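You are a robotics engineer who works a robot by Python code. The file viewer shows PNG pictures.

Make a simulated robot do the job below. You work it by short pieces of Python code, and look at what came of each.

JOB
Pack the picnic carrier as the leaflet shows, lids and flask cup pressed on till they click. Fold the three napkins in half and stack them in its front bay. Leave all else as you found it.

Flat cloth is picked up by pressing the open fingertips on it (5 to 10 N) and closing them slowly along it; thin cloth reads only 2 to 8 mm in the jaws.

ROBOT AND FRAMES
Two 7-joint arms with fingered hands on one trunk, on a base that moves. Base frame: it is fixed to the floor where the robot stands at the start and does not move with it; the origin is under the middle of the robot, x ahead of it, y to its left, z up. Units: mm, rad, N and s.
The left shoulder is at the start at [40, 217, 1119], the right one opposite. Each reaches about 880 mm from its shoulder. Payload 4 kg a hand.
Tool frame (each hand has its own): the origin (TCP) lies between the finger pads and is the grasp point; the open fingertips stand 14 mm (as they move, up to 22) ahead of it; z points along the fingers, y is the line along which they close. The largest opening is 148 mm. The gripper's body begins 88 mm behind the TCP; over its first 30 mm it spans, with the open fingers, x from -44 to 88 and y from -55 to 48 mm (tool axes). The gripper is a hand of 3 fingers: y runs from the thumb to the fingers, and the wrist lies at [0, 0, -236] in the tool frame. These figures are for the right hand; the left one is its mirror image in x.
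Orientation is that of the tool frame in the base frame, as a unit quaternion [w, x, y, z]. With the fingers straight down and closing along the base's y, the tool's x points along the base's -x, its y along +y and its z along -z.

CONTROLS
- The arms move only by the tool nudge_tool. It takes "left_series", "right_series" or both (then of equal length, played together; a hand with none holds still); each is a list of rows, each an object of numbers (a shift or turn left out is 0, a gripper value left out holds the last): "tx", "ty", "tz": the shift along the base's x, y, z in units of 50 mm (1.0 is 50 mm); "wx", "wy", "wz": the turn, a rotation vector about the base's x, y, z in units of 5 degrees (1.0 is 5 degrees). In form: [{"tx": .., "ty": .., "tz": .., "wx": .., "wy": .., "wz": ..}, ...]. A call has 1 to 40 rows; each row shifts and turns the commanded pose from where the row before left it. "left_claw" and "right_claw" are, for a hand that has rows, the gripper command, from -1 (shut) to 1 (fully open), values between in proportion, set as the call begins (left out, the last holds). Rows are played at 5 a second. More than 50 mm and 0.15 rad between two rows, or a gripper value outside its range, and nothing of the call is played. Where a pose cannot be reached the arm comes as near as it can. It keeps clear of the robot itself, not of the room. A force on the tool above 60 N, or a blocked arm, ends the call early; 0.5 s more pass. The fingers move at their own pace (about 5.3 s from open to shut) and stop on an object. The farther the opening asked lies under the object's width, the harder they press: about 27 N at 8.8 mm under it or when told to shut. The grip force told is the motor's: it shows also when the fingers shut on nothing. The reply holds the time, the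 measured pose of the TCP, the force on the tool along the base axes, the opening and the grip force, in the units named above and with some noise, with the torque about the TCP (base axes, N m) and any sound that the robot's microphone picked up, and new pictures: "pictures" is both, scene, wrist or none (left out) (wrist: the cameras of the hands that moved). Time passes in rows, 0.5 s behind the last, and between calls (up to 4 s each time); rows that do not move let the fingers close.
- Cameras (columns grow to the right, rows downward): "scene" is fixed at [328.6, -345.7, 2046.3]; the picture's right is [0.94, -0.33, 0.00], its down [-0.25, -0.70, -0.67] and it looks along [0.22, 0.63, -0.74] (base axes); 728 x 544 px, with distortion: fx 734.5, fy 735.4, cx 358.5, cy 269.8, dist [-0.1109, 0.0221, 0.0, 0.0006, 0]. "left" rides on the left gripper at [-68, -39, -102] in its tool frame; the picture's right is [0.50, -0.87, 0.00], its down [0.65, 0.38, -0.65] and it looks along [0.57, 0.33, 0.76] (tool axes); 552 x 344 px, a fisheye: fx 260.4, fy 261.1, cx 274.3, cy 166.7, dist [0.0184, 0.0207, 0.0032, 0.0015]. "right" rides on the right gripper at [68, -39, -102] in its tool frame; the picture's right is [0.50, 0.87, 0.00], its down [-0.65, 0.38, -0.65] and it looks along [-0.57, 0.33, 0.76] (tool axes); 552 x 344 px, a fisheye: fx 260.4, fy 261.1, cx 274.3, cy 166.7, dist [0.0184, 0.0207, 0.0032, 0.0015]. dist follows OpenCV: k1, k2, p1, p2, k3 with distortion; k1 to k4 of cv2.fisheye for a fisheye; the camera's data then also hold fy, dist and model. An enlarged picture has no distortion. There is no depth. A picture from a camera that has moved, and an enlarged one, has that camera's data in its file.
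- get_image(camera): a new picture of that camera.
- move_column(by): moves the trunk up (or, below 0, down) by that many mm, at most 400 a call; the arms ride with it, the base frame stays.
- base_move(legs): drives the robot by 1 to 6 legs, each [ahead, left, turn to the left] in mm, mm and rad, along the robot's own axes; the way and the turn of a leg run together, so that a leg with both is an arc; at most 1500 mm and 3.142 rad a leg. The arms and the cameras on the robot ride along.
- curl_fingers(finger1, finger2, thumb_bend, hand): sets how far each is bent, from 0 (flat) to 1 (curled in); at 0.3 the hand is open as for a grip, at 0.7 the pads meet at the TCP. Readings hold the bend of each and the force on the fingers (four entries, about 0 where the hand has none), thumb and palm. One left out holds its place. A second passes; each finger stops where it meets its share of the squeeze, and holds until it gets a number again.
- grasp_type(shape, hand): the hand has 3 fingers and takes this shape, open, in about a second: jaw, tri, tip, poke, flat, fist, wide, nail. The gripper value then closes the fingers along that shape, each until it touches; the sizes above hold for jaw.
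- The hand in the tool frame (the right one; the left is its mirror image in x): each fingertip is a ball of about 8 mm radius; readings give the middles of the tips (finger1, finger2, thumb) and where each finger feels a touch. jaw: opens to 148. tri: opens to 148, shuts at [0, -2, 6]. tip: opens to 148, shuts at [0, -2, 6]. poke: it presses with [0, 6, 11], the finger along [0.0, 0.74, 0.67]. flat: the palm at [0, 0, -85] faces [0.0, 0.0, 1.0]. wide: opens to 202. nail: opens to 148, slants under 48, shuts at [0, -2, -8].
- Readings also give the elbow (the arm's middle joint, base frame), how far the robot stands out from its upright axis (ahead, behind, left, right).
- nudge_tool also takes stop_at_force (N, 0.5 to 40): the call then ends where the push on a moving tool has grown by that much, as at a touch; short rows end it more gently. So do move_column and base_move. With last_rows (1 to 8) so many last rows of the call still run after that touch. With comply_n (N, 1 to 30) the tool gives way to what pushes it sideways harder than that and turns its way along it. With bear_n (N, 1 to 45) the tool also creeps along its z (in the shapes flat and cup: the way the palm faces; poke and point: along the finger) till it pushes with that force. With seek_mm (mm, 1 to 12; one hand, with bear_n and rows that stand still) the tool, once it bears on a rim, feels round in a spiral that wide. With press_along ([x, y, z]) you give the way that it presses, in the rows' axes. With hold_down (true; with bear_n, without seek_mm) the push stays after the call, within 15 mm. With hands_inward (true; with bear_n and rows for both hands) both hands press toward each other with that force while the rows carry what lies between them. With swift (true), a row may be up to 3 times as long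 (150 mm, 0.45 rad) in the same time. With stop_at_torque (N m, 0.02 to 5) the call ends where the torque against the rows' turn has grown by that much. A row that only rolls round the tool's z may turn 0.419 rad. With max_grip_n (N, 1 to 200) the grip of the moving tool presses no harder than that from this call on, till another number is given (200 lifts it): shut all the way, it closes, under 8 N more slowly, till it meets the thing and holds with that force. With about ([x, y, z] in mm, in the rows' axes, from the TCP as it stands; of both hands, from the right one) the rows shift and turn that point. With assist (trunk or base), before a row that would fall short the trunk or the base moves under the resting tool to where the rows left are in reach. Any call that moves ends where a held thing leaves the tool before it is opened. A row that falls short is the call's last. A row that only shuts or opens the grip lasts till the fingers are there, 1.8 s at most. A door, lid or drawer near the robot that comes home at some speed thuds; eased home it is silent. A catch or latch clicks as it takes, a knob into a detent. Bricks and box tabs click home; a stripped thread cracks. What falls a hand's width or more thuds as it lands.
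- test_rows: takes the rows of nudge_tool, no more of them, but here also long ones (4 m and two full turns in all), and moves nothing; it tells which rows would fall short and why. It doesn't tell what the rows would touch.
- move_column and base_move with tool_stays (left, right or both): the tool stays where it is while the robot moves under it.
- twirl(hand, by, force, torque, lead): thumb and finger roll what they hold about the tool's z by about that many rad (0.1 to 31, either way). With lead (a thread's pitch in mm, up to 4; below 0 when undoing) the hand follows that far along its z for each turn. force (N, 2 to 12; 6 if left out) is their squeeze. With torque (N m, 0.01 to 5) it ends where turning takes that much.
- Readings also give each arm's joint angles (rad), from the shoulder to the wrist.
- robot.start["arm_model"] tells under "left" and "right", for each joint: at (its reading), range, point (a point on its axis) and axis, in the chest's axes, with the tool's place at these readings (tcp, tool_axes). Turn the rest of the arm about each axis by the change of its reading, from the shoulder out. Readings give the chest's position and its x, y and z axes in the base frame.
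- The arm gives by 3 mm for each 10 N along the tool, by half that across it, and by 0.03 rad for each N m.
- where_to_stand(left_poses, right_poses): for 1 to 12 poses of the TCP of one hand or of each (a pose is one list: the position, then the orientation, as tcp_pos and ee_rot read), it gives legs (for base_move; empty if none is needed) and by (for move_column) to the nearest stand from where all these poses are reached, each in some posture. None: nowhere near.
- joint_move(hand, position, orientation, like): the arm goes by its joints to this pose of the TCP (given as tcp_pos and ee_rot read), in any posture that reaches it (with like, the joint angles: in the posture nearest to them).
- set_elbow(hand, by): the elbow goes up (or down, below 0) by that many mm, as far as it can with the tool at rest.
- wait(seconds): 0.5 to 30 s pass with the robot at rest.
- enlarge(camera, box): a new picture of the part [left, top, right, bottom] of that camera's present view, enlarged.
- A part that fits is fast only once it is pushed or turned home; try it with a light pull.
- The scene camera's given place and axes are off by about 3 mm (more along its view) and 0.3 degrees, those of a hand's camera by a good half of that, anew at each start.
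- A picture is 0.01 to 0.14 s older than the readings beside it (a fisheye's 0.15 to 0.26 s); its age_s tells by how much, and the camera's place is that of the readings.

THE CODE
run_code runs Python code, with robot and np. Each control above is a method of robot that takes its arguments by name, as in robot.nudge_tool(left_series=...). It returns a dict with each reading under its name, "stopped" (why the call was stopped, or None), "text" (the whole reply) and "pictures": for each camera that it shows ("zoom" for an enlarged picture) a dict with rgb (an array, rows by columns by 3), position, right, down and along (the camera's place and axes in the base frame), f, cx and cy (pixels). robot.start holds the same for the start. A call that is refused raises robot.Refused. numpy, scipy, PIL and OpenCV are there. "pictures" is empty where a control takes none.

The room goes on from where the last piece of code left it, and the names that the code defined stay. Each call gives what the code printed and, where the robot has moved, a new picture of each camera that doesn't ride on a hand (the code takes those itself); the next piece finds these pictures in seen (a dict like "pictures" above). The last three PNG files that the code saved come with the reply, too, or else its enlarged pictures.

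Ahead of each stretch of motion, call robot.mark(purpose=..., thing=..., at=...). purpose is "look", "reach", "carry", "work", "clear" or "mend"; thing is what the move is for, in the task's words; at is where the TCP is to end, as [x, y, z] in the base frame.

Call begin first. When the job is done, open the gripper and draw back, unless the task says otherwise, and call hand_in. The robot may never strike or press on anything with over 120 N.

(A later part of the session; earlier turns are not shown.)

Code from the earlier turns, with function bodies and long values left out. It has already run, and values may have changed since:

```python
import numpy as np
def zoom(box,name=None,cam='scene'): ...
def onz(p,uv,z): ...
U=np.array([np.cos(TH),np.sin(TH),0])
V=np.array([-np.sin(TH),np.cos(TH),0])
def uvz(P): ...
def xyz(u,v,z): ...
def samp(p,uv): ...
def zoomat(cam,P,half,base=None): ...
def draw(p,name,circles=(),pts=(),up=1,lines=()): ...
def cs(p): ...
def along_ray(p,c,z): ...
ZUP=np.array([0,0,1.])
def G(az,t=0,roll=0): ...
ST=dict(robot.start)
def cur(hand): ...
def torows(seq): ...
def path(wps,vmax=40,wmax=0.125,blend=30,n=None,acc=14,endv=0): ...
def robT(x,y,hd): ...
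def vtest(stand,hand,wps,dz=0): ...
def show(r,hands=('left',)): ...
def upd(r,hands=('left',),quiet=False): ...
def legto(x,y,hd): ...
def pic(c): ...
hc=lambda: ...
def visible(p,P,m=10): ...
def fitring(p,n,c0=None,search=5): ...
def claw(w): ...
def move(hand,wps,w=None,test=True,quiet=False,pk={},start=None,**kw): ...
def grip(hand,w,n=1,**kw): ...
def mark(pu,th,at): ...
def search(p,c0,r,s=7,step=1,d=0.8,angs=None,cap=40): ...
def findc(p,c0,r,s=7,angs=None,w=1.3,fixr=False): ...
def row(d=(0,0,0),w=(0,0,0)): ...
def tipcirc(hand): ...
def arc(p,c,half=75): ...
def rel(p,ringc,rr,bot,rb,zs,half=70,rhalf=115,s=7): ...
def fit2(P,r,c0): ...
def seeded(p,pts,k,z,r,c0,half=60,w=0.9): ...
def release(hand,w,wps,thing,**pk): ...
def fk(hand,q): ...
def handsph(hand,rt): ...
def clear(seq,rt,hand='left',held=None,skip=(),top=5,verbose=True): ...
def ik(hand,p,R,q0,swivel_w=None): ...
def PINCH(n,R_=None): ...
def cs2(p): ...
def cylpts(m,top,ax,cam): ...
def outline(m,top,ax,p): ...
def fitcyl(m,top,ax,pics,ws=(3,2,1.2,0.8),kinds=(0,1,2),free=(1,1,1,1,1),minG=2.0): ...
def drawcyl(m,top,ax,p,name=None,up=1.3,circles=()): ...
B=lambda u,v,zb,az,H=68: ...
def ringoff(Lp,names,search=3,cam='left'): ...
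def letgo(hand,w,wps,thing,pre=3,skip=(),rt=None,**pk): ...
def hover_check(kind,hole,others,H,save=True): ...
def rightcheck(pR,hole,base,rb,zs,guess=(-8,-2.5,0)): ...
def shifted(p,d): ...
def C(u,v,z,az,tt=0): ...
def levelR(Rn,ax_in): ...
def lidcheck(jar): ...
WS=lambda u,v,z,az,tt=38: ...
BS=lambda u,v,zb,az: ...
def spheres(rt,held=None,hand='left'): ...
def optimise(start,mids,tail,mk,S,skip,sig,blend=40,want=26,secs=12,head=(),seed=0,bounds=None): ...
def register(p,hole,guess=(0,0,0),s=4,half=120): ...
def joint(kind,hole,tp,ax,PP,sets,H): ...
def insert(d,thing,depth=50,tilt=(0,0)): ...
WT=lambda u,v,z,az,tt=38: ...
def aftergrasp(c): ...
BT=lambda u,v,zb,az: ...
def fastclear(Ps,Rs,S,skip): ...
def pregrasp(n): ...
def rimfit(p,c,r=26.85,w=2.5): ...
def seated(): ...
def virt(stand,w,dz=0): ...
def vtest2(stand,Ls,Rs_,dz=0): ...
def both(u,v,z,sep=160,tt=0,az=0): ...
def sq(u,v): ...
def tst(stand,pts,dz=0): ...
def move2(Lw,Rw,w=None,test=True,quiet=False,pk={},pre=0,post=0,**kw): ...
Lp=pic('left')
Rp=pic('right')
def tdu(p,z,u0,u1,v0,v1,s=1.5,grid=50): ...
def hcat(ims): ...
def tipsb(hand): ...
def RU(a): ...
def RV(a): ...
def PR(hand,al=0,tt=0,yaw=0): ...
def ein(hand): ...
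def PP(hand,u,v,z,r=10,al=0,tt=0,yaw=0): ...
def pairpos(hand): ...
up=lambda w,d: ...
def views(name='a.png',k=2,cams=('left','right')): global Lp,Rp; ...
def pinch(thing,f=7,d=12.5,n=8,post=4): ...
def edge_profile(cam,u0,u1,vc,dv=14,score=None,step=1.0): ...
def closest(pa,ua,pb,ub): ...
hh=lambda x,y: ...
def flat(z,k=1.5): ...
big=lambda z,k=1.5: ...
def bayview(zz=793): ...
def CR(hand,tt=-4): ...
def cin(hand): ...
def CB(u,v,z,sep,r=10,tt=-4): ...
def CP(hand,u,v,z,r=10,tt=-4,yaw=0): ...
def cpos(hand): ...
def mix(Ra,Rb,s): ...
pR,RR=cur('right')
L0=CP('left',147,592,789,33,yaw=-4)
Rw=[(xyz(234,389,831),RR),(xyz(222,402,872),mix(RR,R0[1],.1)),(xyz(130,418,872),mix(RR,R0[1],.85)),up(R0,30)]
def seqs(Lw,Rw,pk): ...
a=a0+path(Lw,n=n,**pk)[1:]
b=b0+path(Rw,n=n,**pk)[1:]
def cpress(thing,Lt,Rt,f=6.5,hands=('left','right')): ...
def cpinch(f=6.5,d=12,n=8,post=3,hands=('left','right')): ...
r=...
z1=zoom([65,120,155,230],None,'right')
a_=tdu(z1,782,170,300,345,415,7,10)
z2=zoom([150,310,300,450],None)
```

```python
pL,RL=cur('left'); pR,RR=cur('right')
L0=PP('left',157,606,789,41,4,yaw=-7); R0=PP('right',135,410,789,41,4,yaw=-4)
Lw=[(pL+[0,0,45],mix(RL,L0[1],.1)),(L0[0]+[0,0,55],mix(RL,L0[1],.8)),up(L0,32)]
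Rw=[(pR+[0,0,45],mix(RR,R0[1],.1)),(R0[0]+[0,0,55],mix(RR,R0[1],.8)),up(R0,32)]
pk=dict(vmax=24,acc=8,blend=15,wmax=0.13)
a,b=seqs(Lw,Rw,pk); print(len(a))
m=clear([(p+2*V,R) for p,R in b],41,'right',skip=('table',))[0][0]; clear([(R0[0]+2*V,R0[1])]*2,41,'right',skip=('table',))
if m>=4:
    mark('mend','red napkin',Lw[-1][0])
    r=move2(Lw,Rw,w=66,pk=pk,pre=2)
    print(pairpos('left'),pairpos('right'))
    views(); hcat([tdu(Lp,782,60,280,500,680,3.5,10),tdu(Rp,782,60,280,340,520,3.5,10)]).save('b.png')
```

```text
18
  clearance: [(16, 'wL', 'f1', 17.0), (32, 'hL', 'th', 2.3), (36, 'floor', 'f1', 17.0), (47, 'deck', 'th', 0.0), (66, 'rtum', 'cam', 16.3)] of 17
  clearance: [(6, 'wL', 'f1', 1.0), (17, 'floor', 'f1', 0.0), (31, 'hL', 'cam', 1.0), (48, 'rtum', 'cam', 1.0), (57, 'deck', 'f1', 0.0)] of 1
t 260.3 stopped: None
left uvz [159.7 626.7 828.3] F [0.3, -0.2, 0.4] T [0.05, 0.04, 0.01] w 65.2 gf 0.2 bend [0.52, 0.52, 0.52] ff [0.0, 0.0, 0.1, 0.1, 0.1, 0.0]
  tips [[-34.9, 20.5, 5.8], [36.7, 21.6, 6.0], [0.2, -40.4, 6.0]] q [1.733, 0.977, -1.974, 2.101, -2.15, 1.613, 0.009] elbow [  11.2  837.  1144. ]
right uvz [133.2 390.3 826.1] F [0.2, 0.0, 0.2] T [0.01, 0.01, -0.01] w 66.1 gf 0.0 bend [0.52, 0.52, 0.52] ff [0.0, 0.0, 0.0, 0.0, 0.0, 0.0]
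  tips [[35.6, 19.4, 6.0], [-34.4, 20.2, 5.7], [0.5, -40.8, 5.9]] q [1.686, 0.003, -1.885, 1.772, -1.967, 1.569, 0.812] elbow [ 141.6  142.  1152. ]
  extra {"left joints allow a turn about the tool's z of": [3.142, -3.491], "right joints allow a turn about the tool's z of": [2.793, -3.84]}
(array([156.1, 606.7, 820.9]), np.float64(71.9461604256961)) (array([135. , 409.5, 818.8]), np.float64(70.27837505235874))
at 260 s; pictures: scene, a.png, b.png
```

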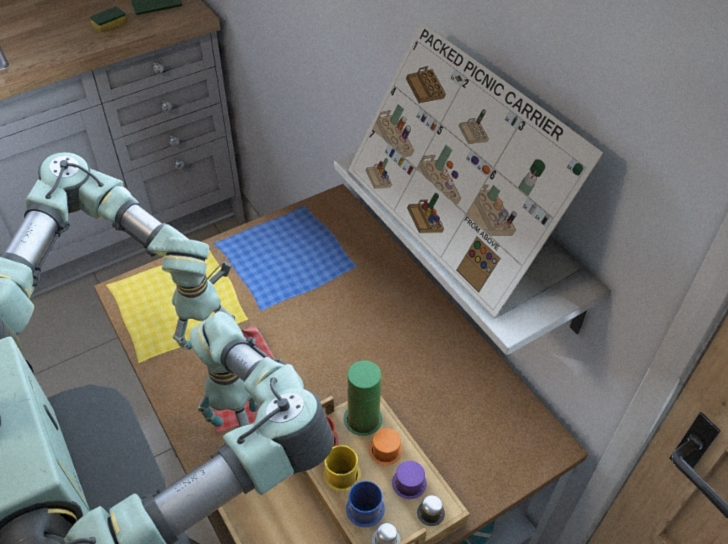

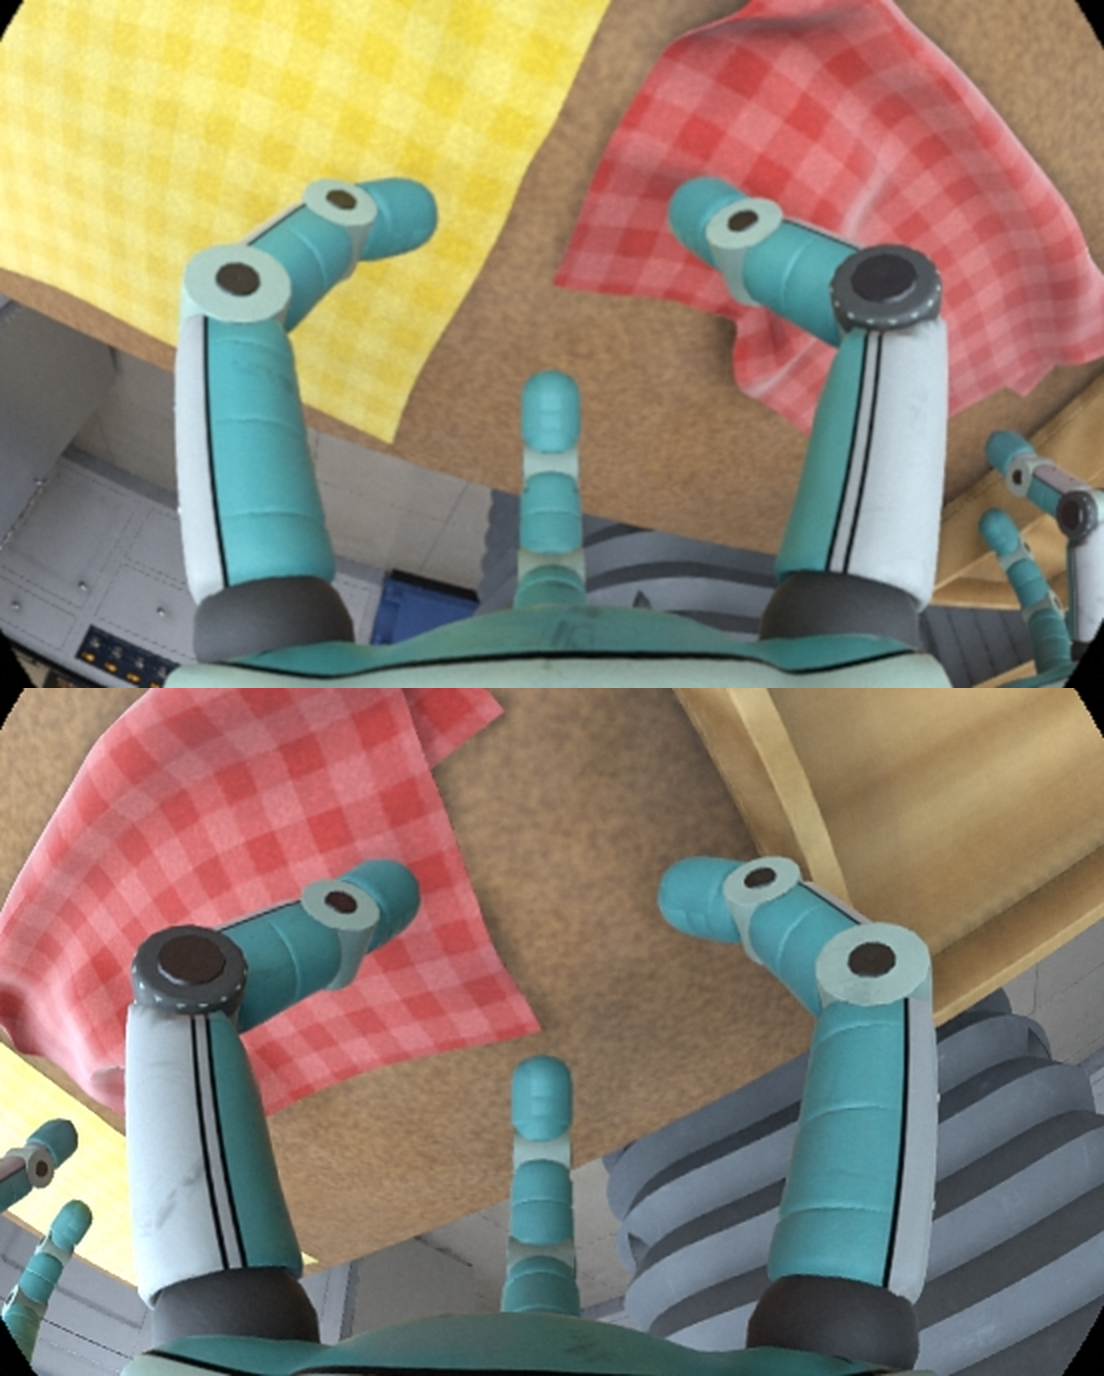

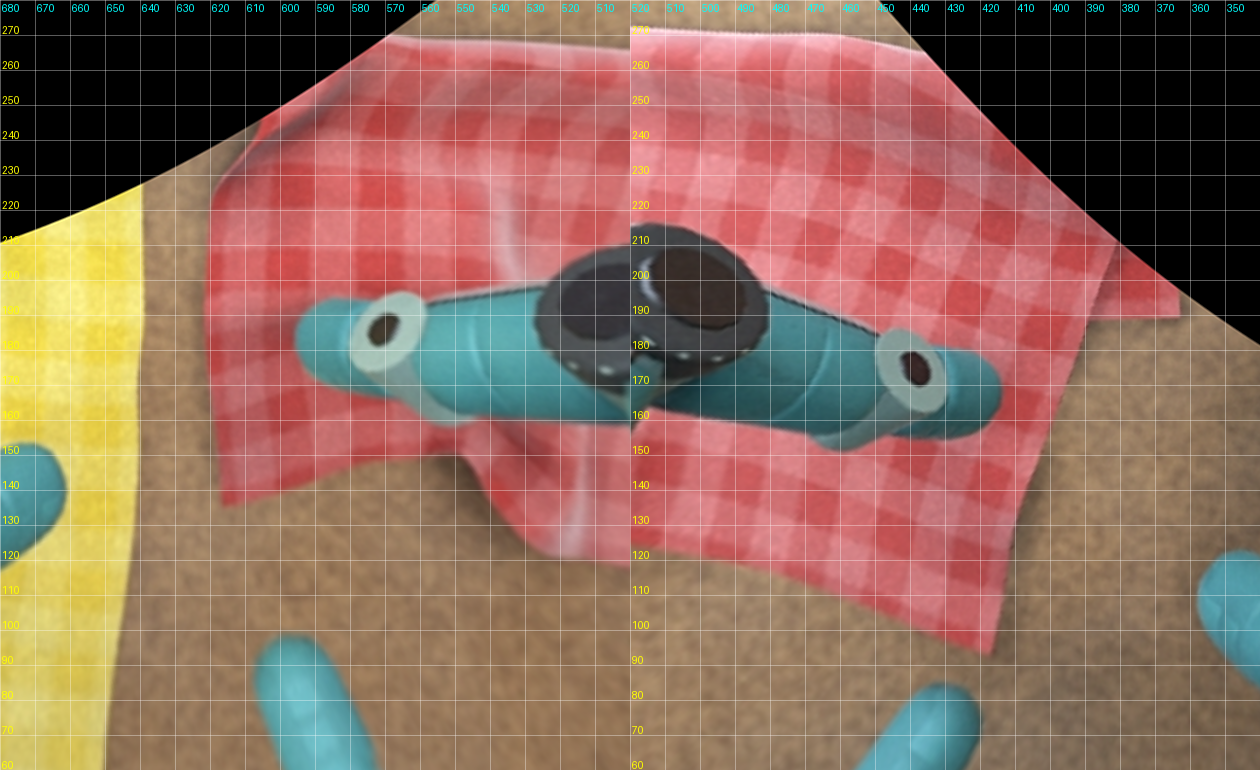

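```python
def ppress(thing,tg,f=5,r=41):
    """tg: hand -> (u,v,yaw,pitch)"""
    hands=tuple(tg); W={hd:PP(hd,t[0],t[1],789+7,r,4,t[3],t[2]) for hd,t in tg.items()}
    mark('work',thing,W[hands[0]][0]-[0,0,7])
    n=max(len(path([cur(hd),W[hd]],vmax=14,acc=9)) for hd in hands)-1
    kw={hd+'_series':torows(path([cur(hd),W[hd]],vmax=14,acc=9,n=n)) for hd in hands}
    upd(robot.nudge_tool(**kw),hands,quiet=True)
    rr=upd(robot.nudge_tool(bear_n=f,press_along=[0,0,-1],**{hd+'_series':[row()]*5 for hd in hands}),hands)
    for hd in hands: print(hd,np.round(uvz(tipsb(hd)),1).tolist())
    return rr
def ppinch(hands=('left','right'),f=5,sweep=0,wend=2,post=2):
    kw={}; w0=max(ST[hd+'_grip_width'] for hd in hands); n=int(round((w0-wend)/28/0.2))
    for hd in hands:
        p,R=cur(hd); e=R@ein(hd); a_=np.cross(e,ZUP); a_*=np.sign(a_@U)/np.linalg.norm(a_)
        kw[hd+'_series']=[row((e*(w0-wend)/4+a_*sweep)/n)]*n+[row()]*post; kw[hd+'_claw']=claw(wend)
    rr=upd(robot.nudge_tool(bear_n=f,press_along=[0,0,-1],**kw),hands)
    for hd in hands: print(hd,np.round(uvz(tipsb(hd)),1).tolist())
    return rr
r=ppress('red napkin',{'left':(172,597,0,-1.3),'right':(127,429,-15,-0.6)})
print(np.round(PR('left',4,-1.3)[:,2]@np.c_[U,V,ZUP],3))
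views(); hcat([tdu(Lp,782,60,280,500,680,3.5,10),tdu(Rp,782,60,280,340,520,3.5,10)]).save('b.png')
```

```text
t 263.1 stopped: None
left uvz [172.7 616.5 796.8] F [-0.5, -0.1, 3.6] T [0.02, -0.15, 0.01] w 65.0 gf 0.1 bend [0.52, 0.52, 0.52] ff [0.0, 0.0, 0.0, 0.1, 0.0, 0.1]
  tips [[-34.9, 20.5, 5.8], [36.7, 21.6, 6.0], [-0.7, -39.8, 6.4]] q [1.637, 0.916, -1.955, 2.011, -2.164, 1.574, 0.131] elbow [  29.7  822.1 1124. ]
right uvz [121.9 409.8 796.5] F [0.4, 0.3, 3.4] T [0.02, -0.09, -0.03] w 66.1 gf 0.0 bend [0.52, 0.52, 0.52] ff [0.0, 1.3, 0.1, 0.0, 0.0, 0.0]
  tips [[35.6, 19.4, 6.0], [-34.4, 20.2, 5.7], [0.5, -40.8, 5.9]] q [1.602, -0.038, -1.887, 1.731, -2.021, 1.557, 1.025] elbow [ 141.6  157.3 1121. ]
  extra {'left_mean force': [0.02, -0.22, 0.87], 'right_mean force': [0.35, 0.13, 0.55], 'right_touch': [None, [-37.7, 15.6, 14.9], None], "left joints allow a turn about the tool's z of": [3.316, -3.491], "right joints allow a turn about the tool's z of": [2.443, -4.014]}
left [[172.3, 657.3, 793.8], [135.5, 596.0, 790.0], [207.3, 597.7, 788.6]]
right [[112.4, 370.1, 793.0], [93.2, 437.3, 789.8], [161.2, 419.6, 789.2]]
[-0.   0.1 -1. ]
at 263 s; pictures: scene, a.png, b.png
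```

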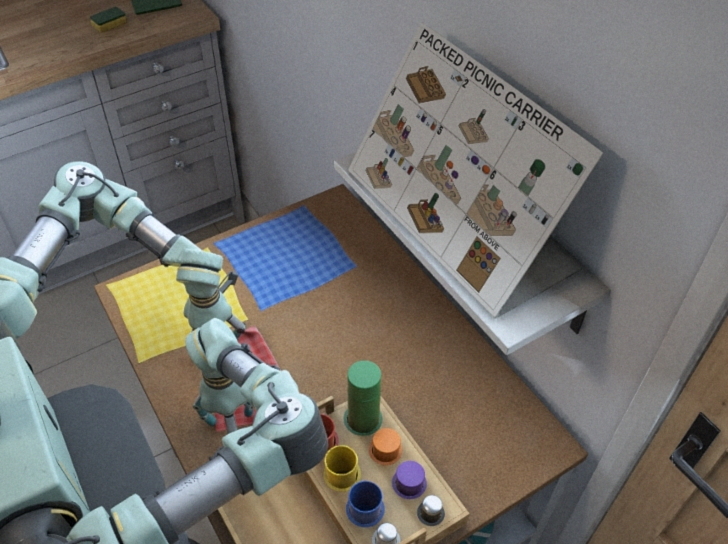

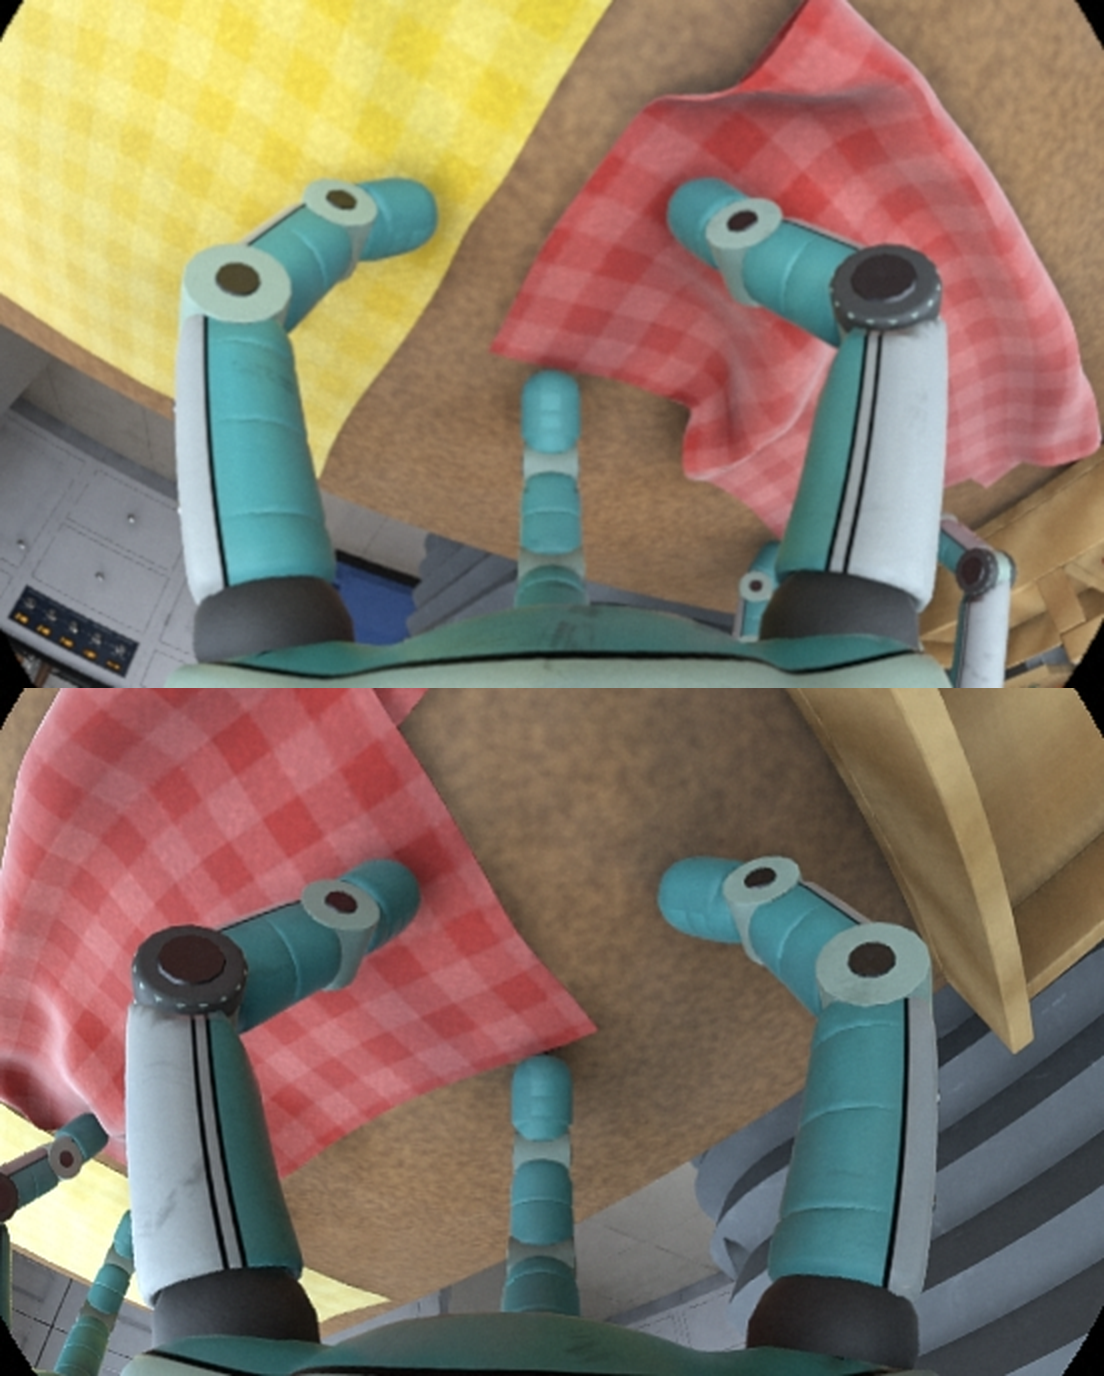

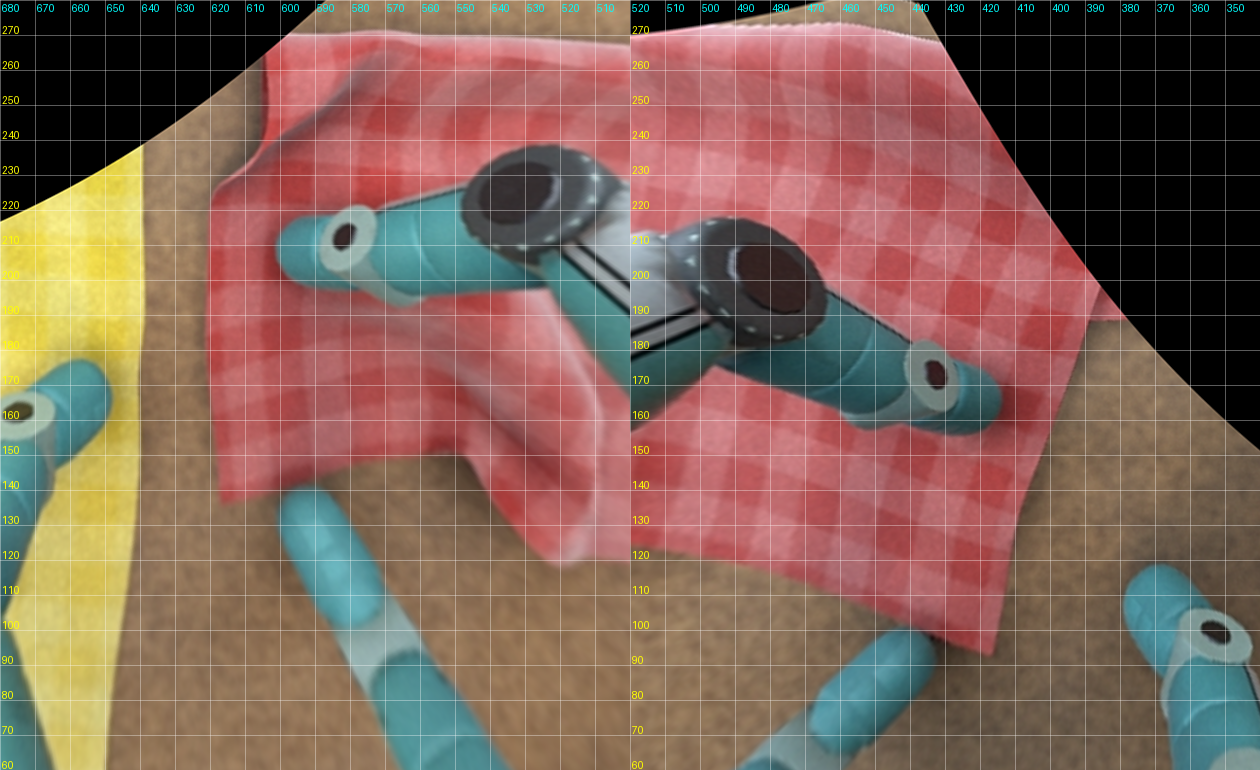

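```python
def ppinch(hands=('left','right'),f=5,sweep=0,wend=2,post=2,lev={}):
    kw={}; w0=max(ST[hd+'_grip_width'] for hd in hands); n=int(round((w0-wend)/28/0.2))
    for hd in hands:
        p,R=cur(hd); e=R@ein(hd); a_=np.cross(e,ZUP); a_*=np.sign(a_@U)/np.linalg.norm(a_)
        d=(e*(w0-wend)/4+a_*sweep)/n; l=lev.get(hd,0)
        kw[hd+'_series']=[row(d-ZUP*abs(l)*0.55,-l*V)]+[row(d)]*(n-1)+[row()]*post; kw[hd+'_claw']=claw(wend)
    rr=upd(robot.nudge_tool(bear_n=f,press_along=[0,0,-1],**kw),hands)
    for hd in hands: print(hd,np.round(uvz(tipsb(hd)),1).tolist())
    return rr
r=ppinch(sweep=24,lev={'left':2.2,'right':0.3})
views()
z1=zoom([200,60,360,220],None,'left'); z2=zoom([200,60,360,220],None,'right'); hcat([big(z1),big(z2)]).save('b.png')
```

```text
t 266.4 stopped: None
left uvz [196.1 600.7 795.7] F [0.1, 0.8, 4.9] T [0.11, 0.03, -0.02] w 2.5 gf 27.2 bend [0.71, 0.68, 0.7] ff [0.1, 0.0, 0.0, 0.0, 0.0, 0.0]
  tips [[1.1, 8.4, 5.5], [14.8, 6.9, -0.7], [-0.1, -0.9, 5.3]] q [1.621, 0.857, -1.934, 1.955, -2.176, 1.56, 0.148] elbow [  45.   806.8 1122. ]
right uvz [148.3 418.5 796.9] F [-4.3, -4.8, 7.1] T [0.24, 0.14, -0.03] w 0.0 gf 26.6 bend [0.7, 0.71, 0.7] ff [0.0, 0.0, 0.0, 0.0, 0.0, 0.0]
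  tips [[4.7, 3.2, 8.0], [-5.0, 3.5, 6.9], [0.1, -8.9, 5.6]] q [1.602, -0.059, -1.887, 1.607, -1.981, 1.555, 0.918] elbow [ 141.2  165.5 1121. ]
  extra {'left_mean force': [0.04, 0.74, 5.39], 'right_mean force': [-2.73, 0.52, 7.3], "left joints allow a turn about the tool's z of": [3.316, -3.316], "right joints allow a turn about the tool's z of": [2.618, -3.84]}
left [[188.4, 604.3, 790.3], [182.7, 591.3, 795.5], [197.0, 600.7, 790.4]]
right [[146.2, 412.6, 789.3], [143.4, 422.0, 789.9], [156.7, 420.4, 791.0]]
at 269 s; pictures: scene, a.png, b.png
```

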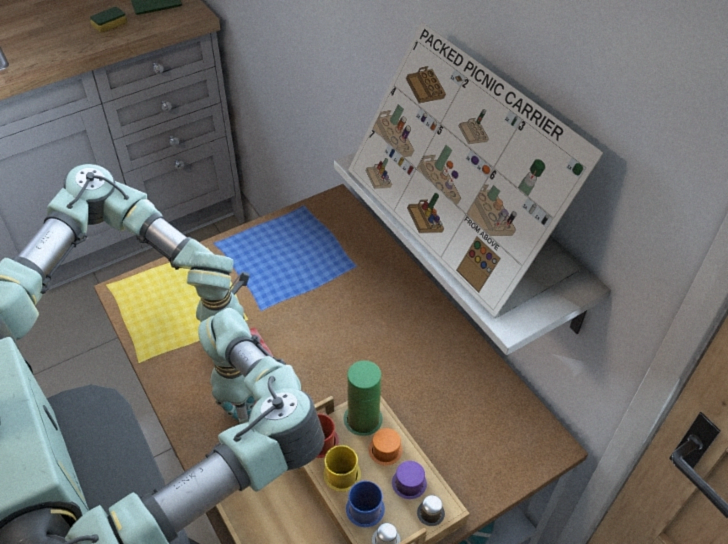

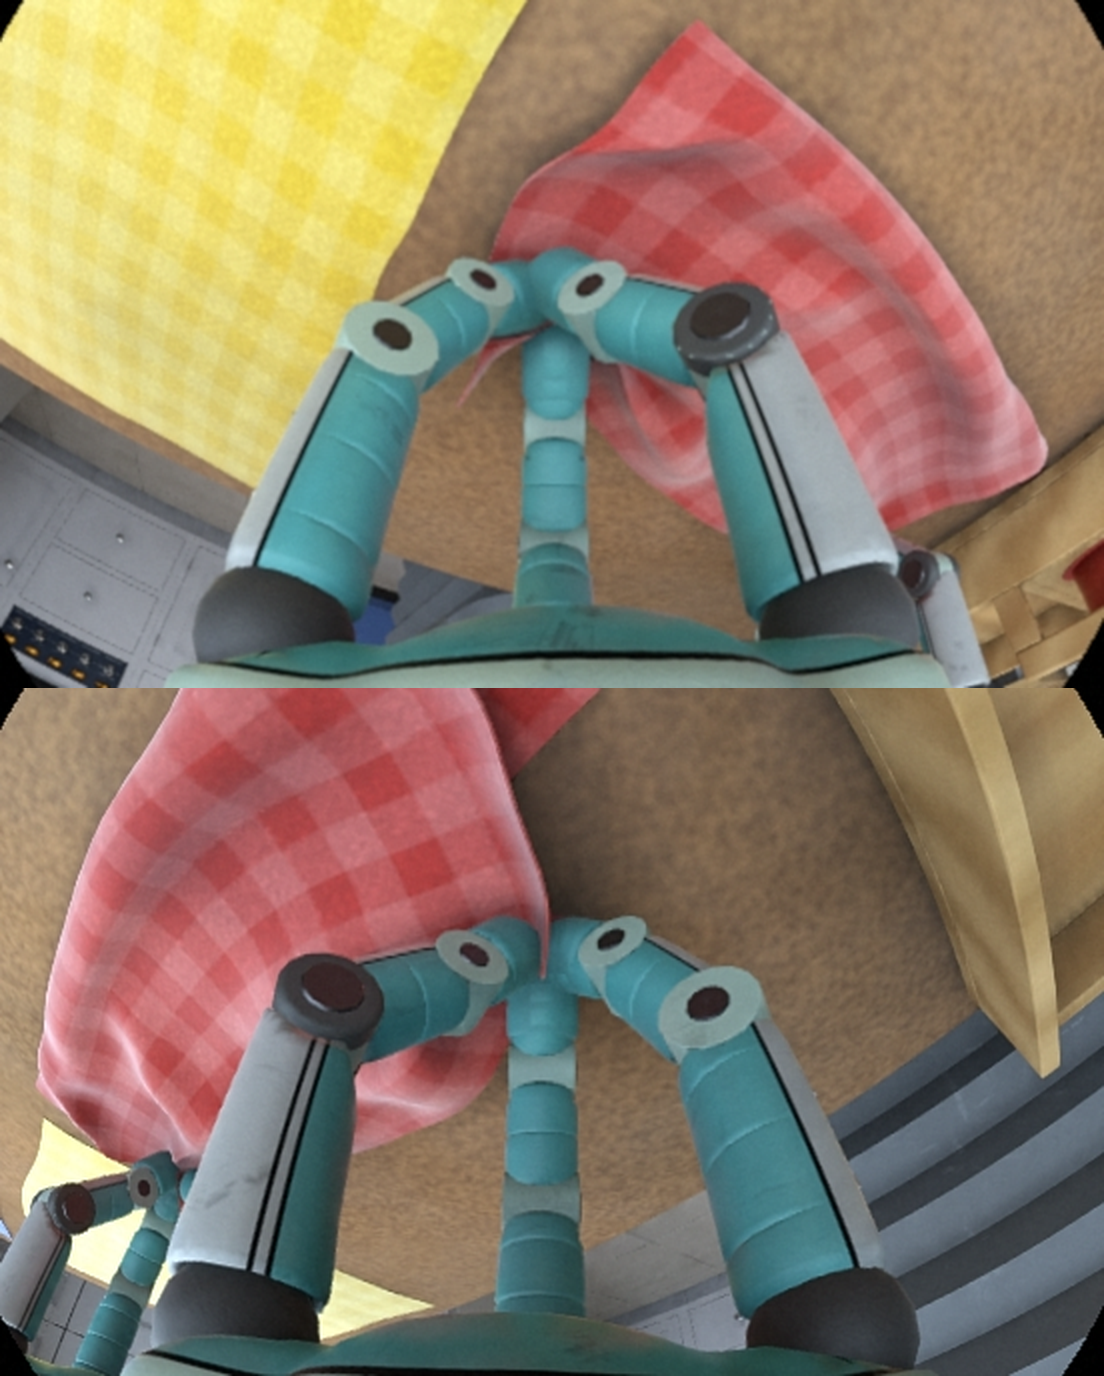

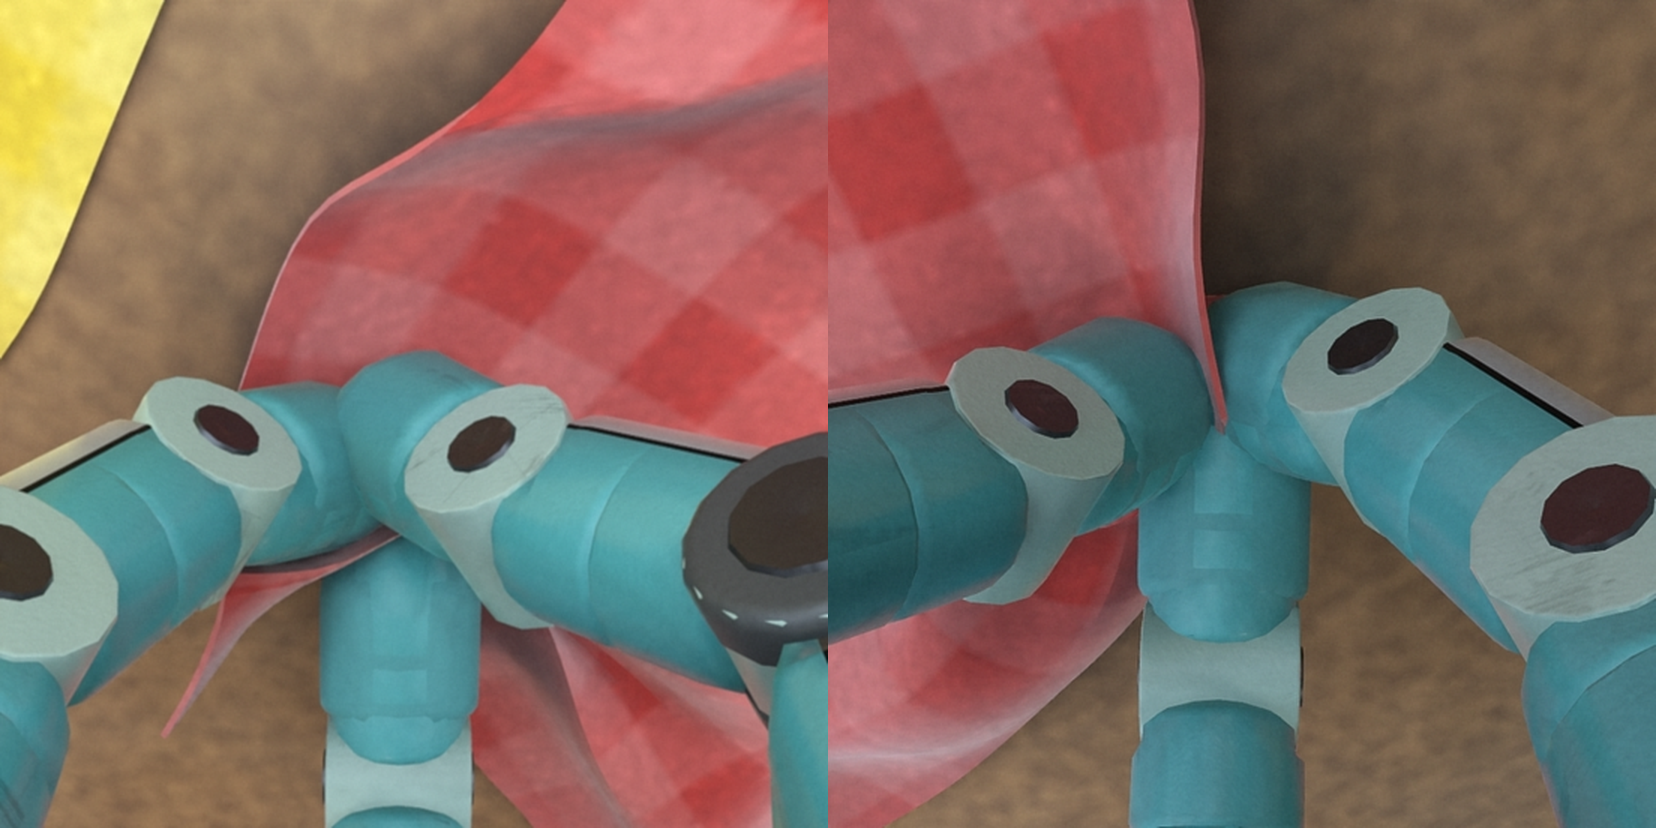

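```python
pL,RL=cur('left'); pR,RR=cur('right')
RL2=PR('left',4); RR2=PR('right',4,0,-5)
Lw=[(pL+[0,0,45],RL),(xyz(190,602,940),RL2),(xyz(170,602,1062),RL2)]
Rw=[(pR+[0,0,45]+8*U-3*V,RR),(xyz(186,398,935),RR2),(xyz(170,394,1048),RR2)]
mark('work','red napkin',Lw[-1][0])
r=move2(Lw,Rw,pk=dict(vmax=22,acc=6,blend=25),post=2)
views(); z=zoom([130,240,350,480],'b.png')
```

```text
t 272.8 stopped: None
left uvz [ 170.3  602.1 1061.3] F [0.2, -1.2, -0.1] T [0.09, 0.02, -0.02] w 2.2 gf 26.4 bend [0.71, 0.68, 0.7] ff [0.0, 0.0, 0.0, 0.0, 0.0, 0.1]
  tips [[1.0, 8.0, 7.0], [14.1, 6.8, -0.2], [-0.1, -0.9, 5.3]] q [2.203, 0.859, -1.84, 1.923, -1.878, 2.101, -0.209] elbow [   0.1  806.6 1267. ]
right uvz [ 171.8  394.5 1045.7] F [0.2, 0.9, -0.1] T [-0.02, 0.03, -0.02] w 0.0 gf 26.7 bend [0.68, 0.73, 0.7] ff [0.1, 0.0, 0.1, 0.0, 0.0, 0.0]
  tips [[8.1, 0.7, 9.2], [0.8, 3.8, 2.6], [0.4, -7.0, 5.5]] q [2.08, 0.019, -1.717, 1.513, -1.665, 1.878, 0.387] elbow [  99.   138.3 1294. ]
  extra {'left_mean force': [0.37, -1.2, -0.01], 'right_mean force': [-0.13, 0.9, -0.14], "left joints allow a turn about the tool's z of": [2.793, -3.665], "right joints allow a turn about the tool's z of": [2.618, -3.316]}
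at 273 s; pictures: scene, a.png, b.png
```

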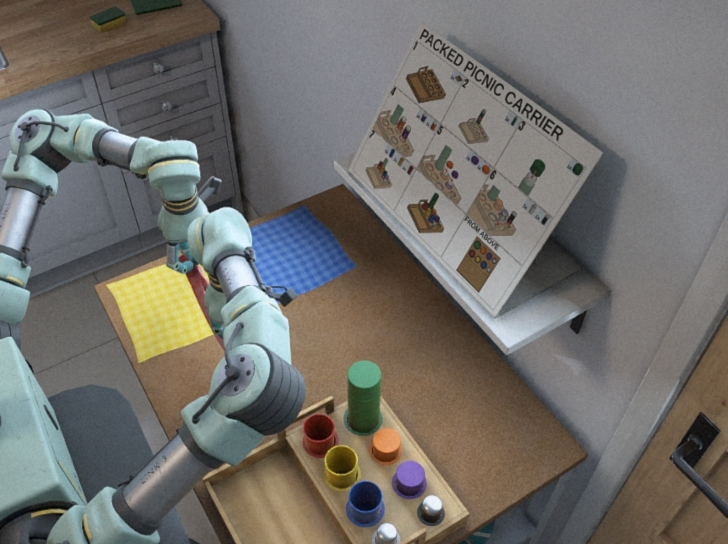

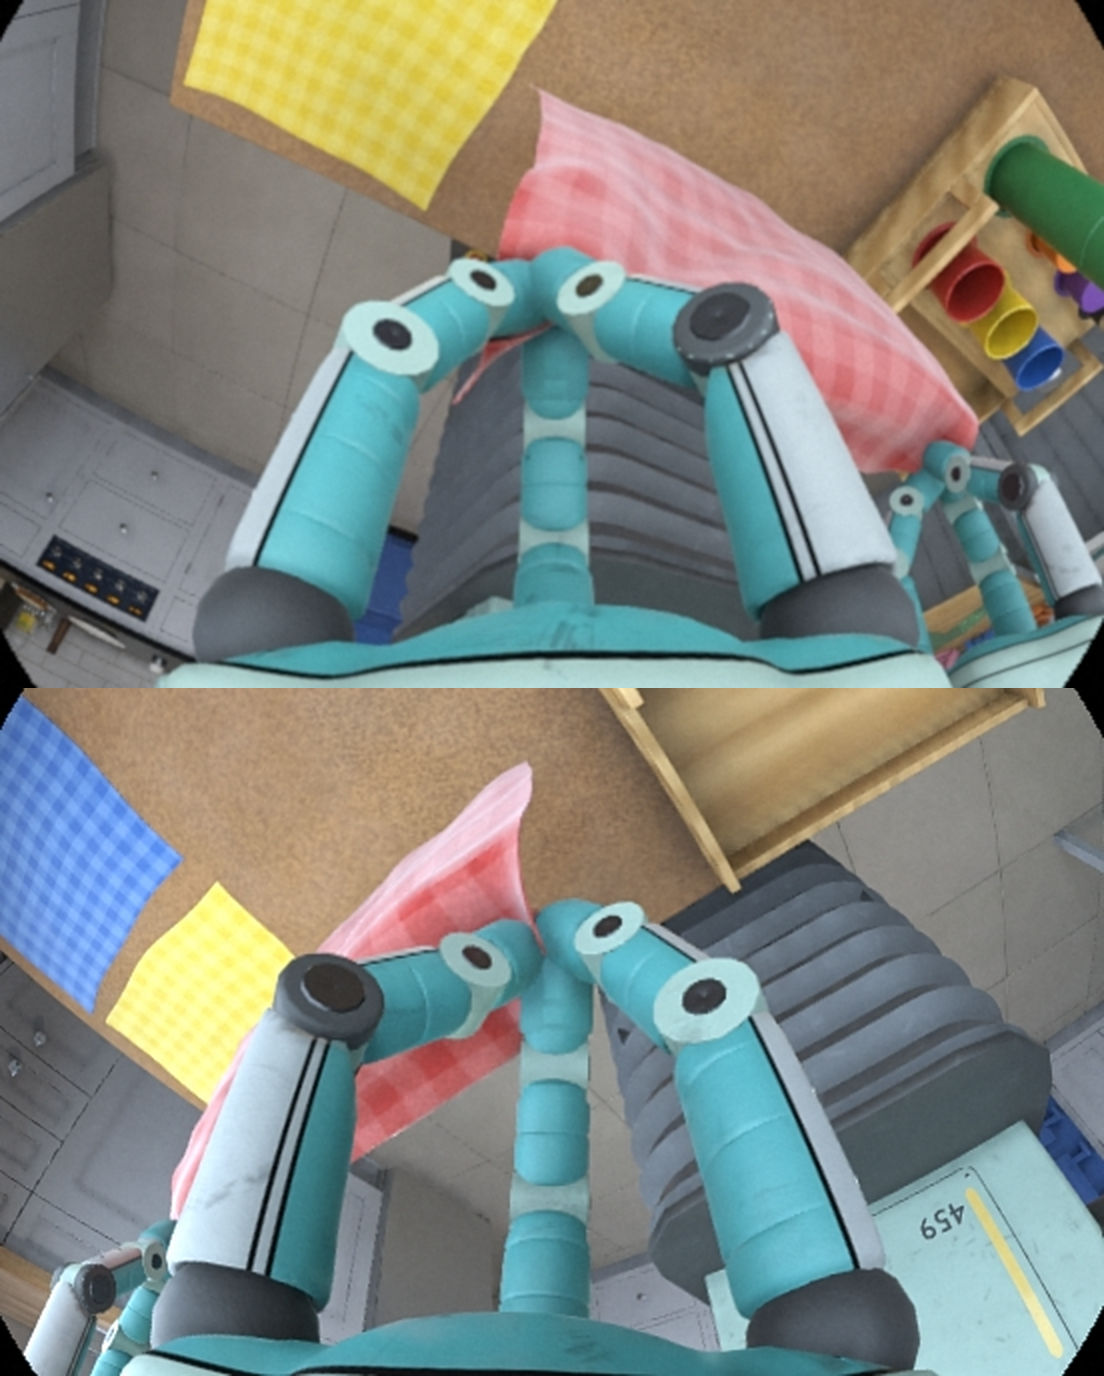

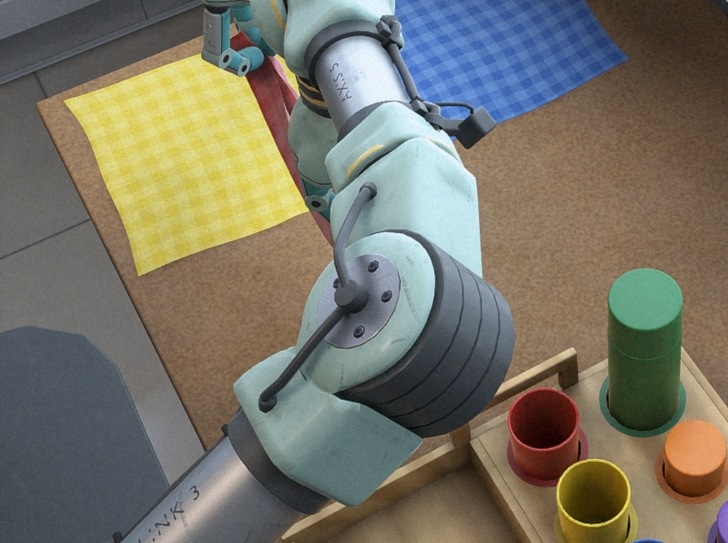

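```python
z1=zoom([235,25,335,135],None,'left'); z2=zoom([400,100,500,245],None,'left')
hcat([big(z1),big(z2)]).save('a.png')
z3=zoom([190,20,300,130],None,'right'); z4=zoom([70,90,200,280],None,'right')
hcat([big(z3),big(z4)]).save('b.png')
for zz in (850,830,810,790): print(zz,np.round(uvz(onz(Lp,np.array([hh(535,86)]),zz))),np.round(uvz(onz(Rp,np.array([hh(527,74)]),zz))))
print([x['rgb'].shape for x in (z1,z2,z3,z4)])
for hd in ('left','right'): print(np.round(uvz(tipsb(hd)),1).tolist())
```

```text
850 [167. 623. 850.] [188. 383. 850.]
830 [163. 623. 830.] [185. 385. 830.]
810 [158. 622. 810.] [182. 387. 810.]
790 [154. 622. 790.] [179. 389. 790.]
[(552, 552, 3), (552, 552, 3), (552, 552, 3), (552, 552, 3)]
[[162.9, 605.7, 1054.5], [157.3, 593.3, 1060.9], [171.1, 602.1, 1056.0]]
[[174.6, 386.2, 1037.0], [168.7, 392.0, 1043.3], [178.3, 396.7, 1040.0]]
at 273 s; pictures: a.png, b.png
```

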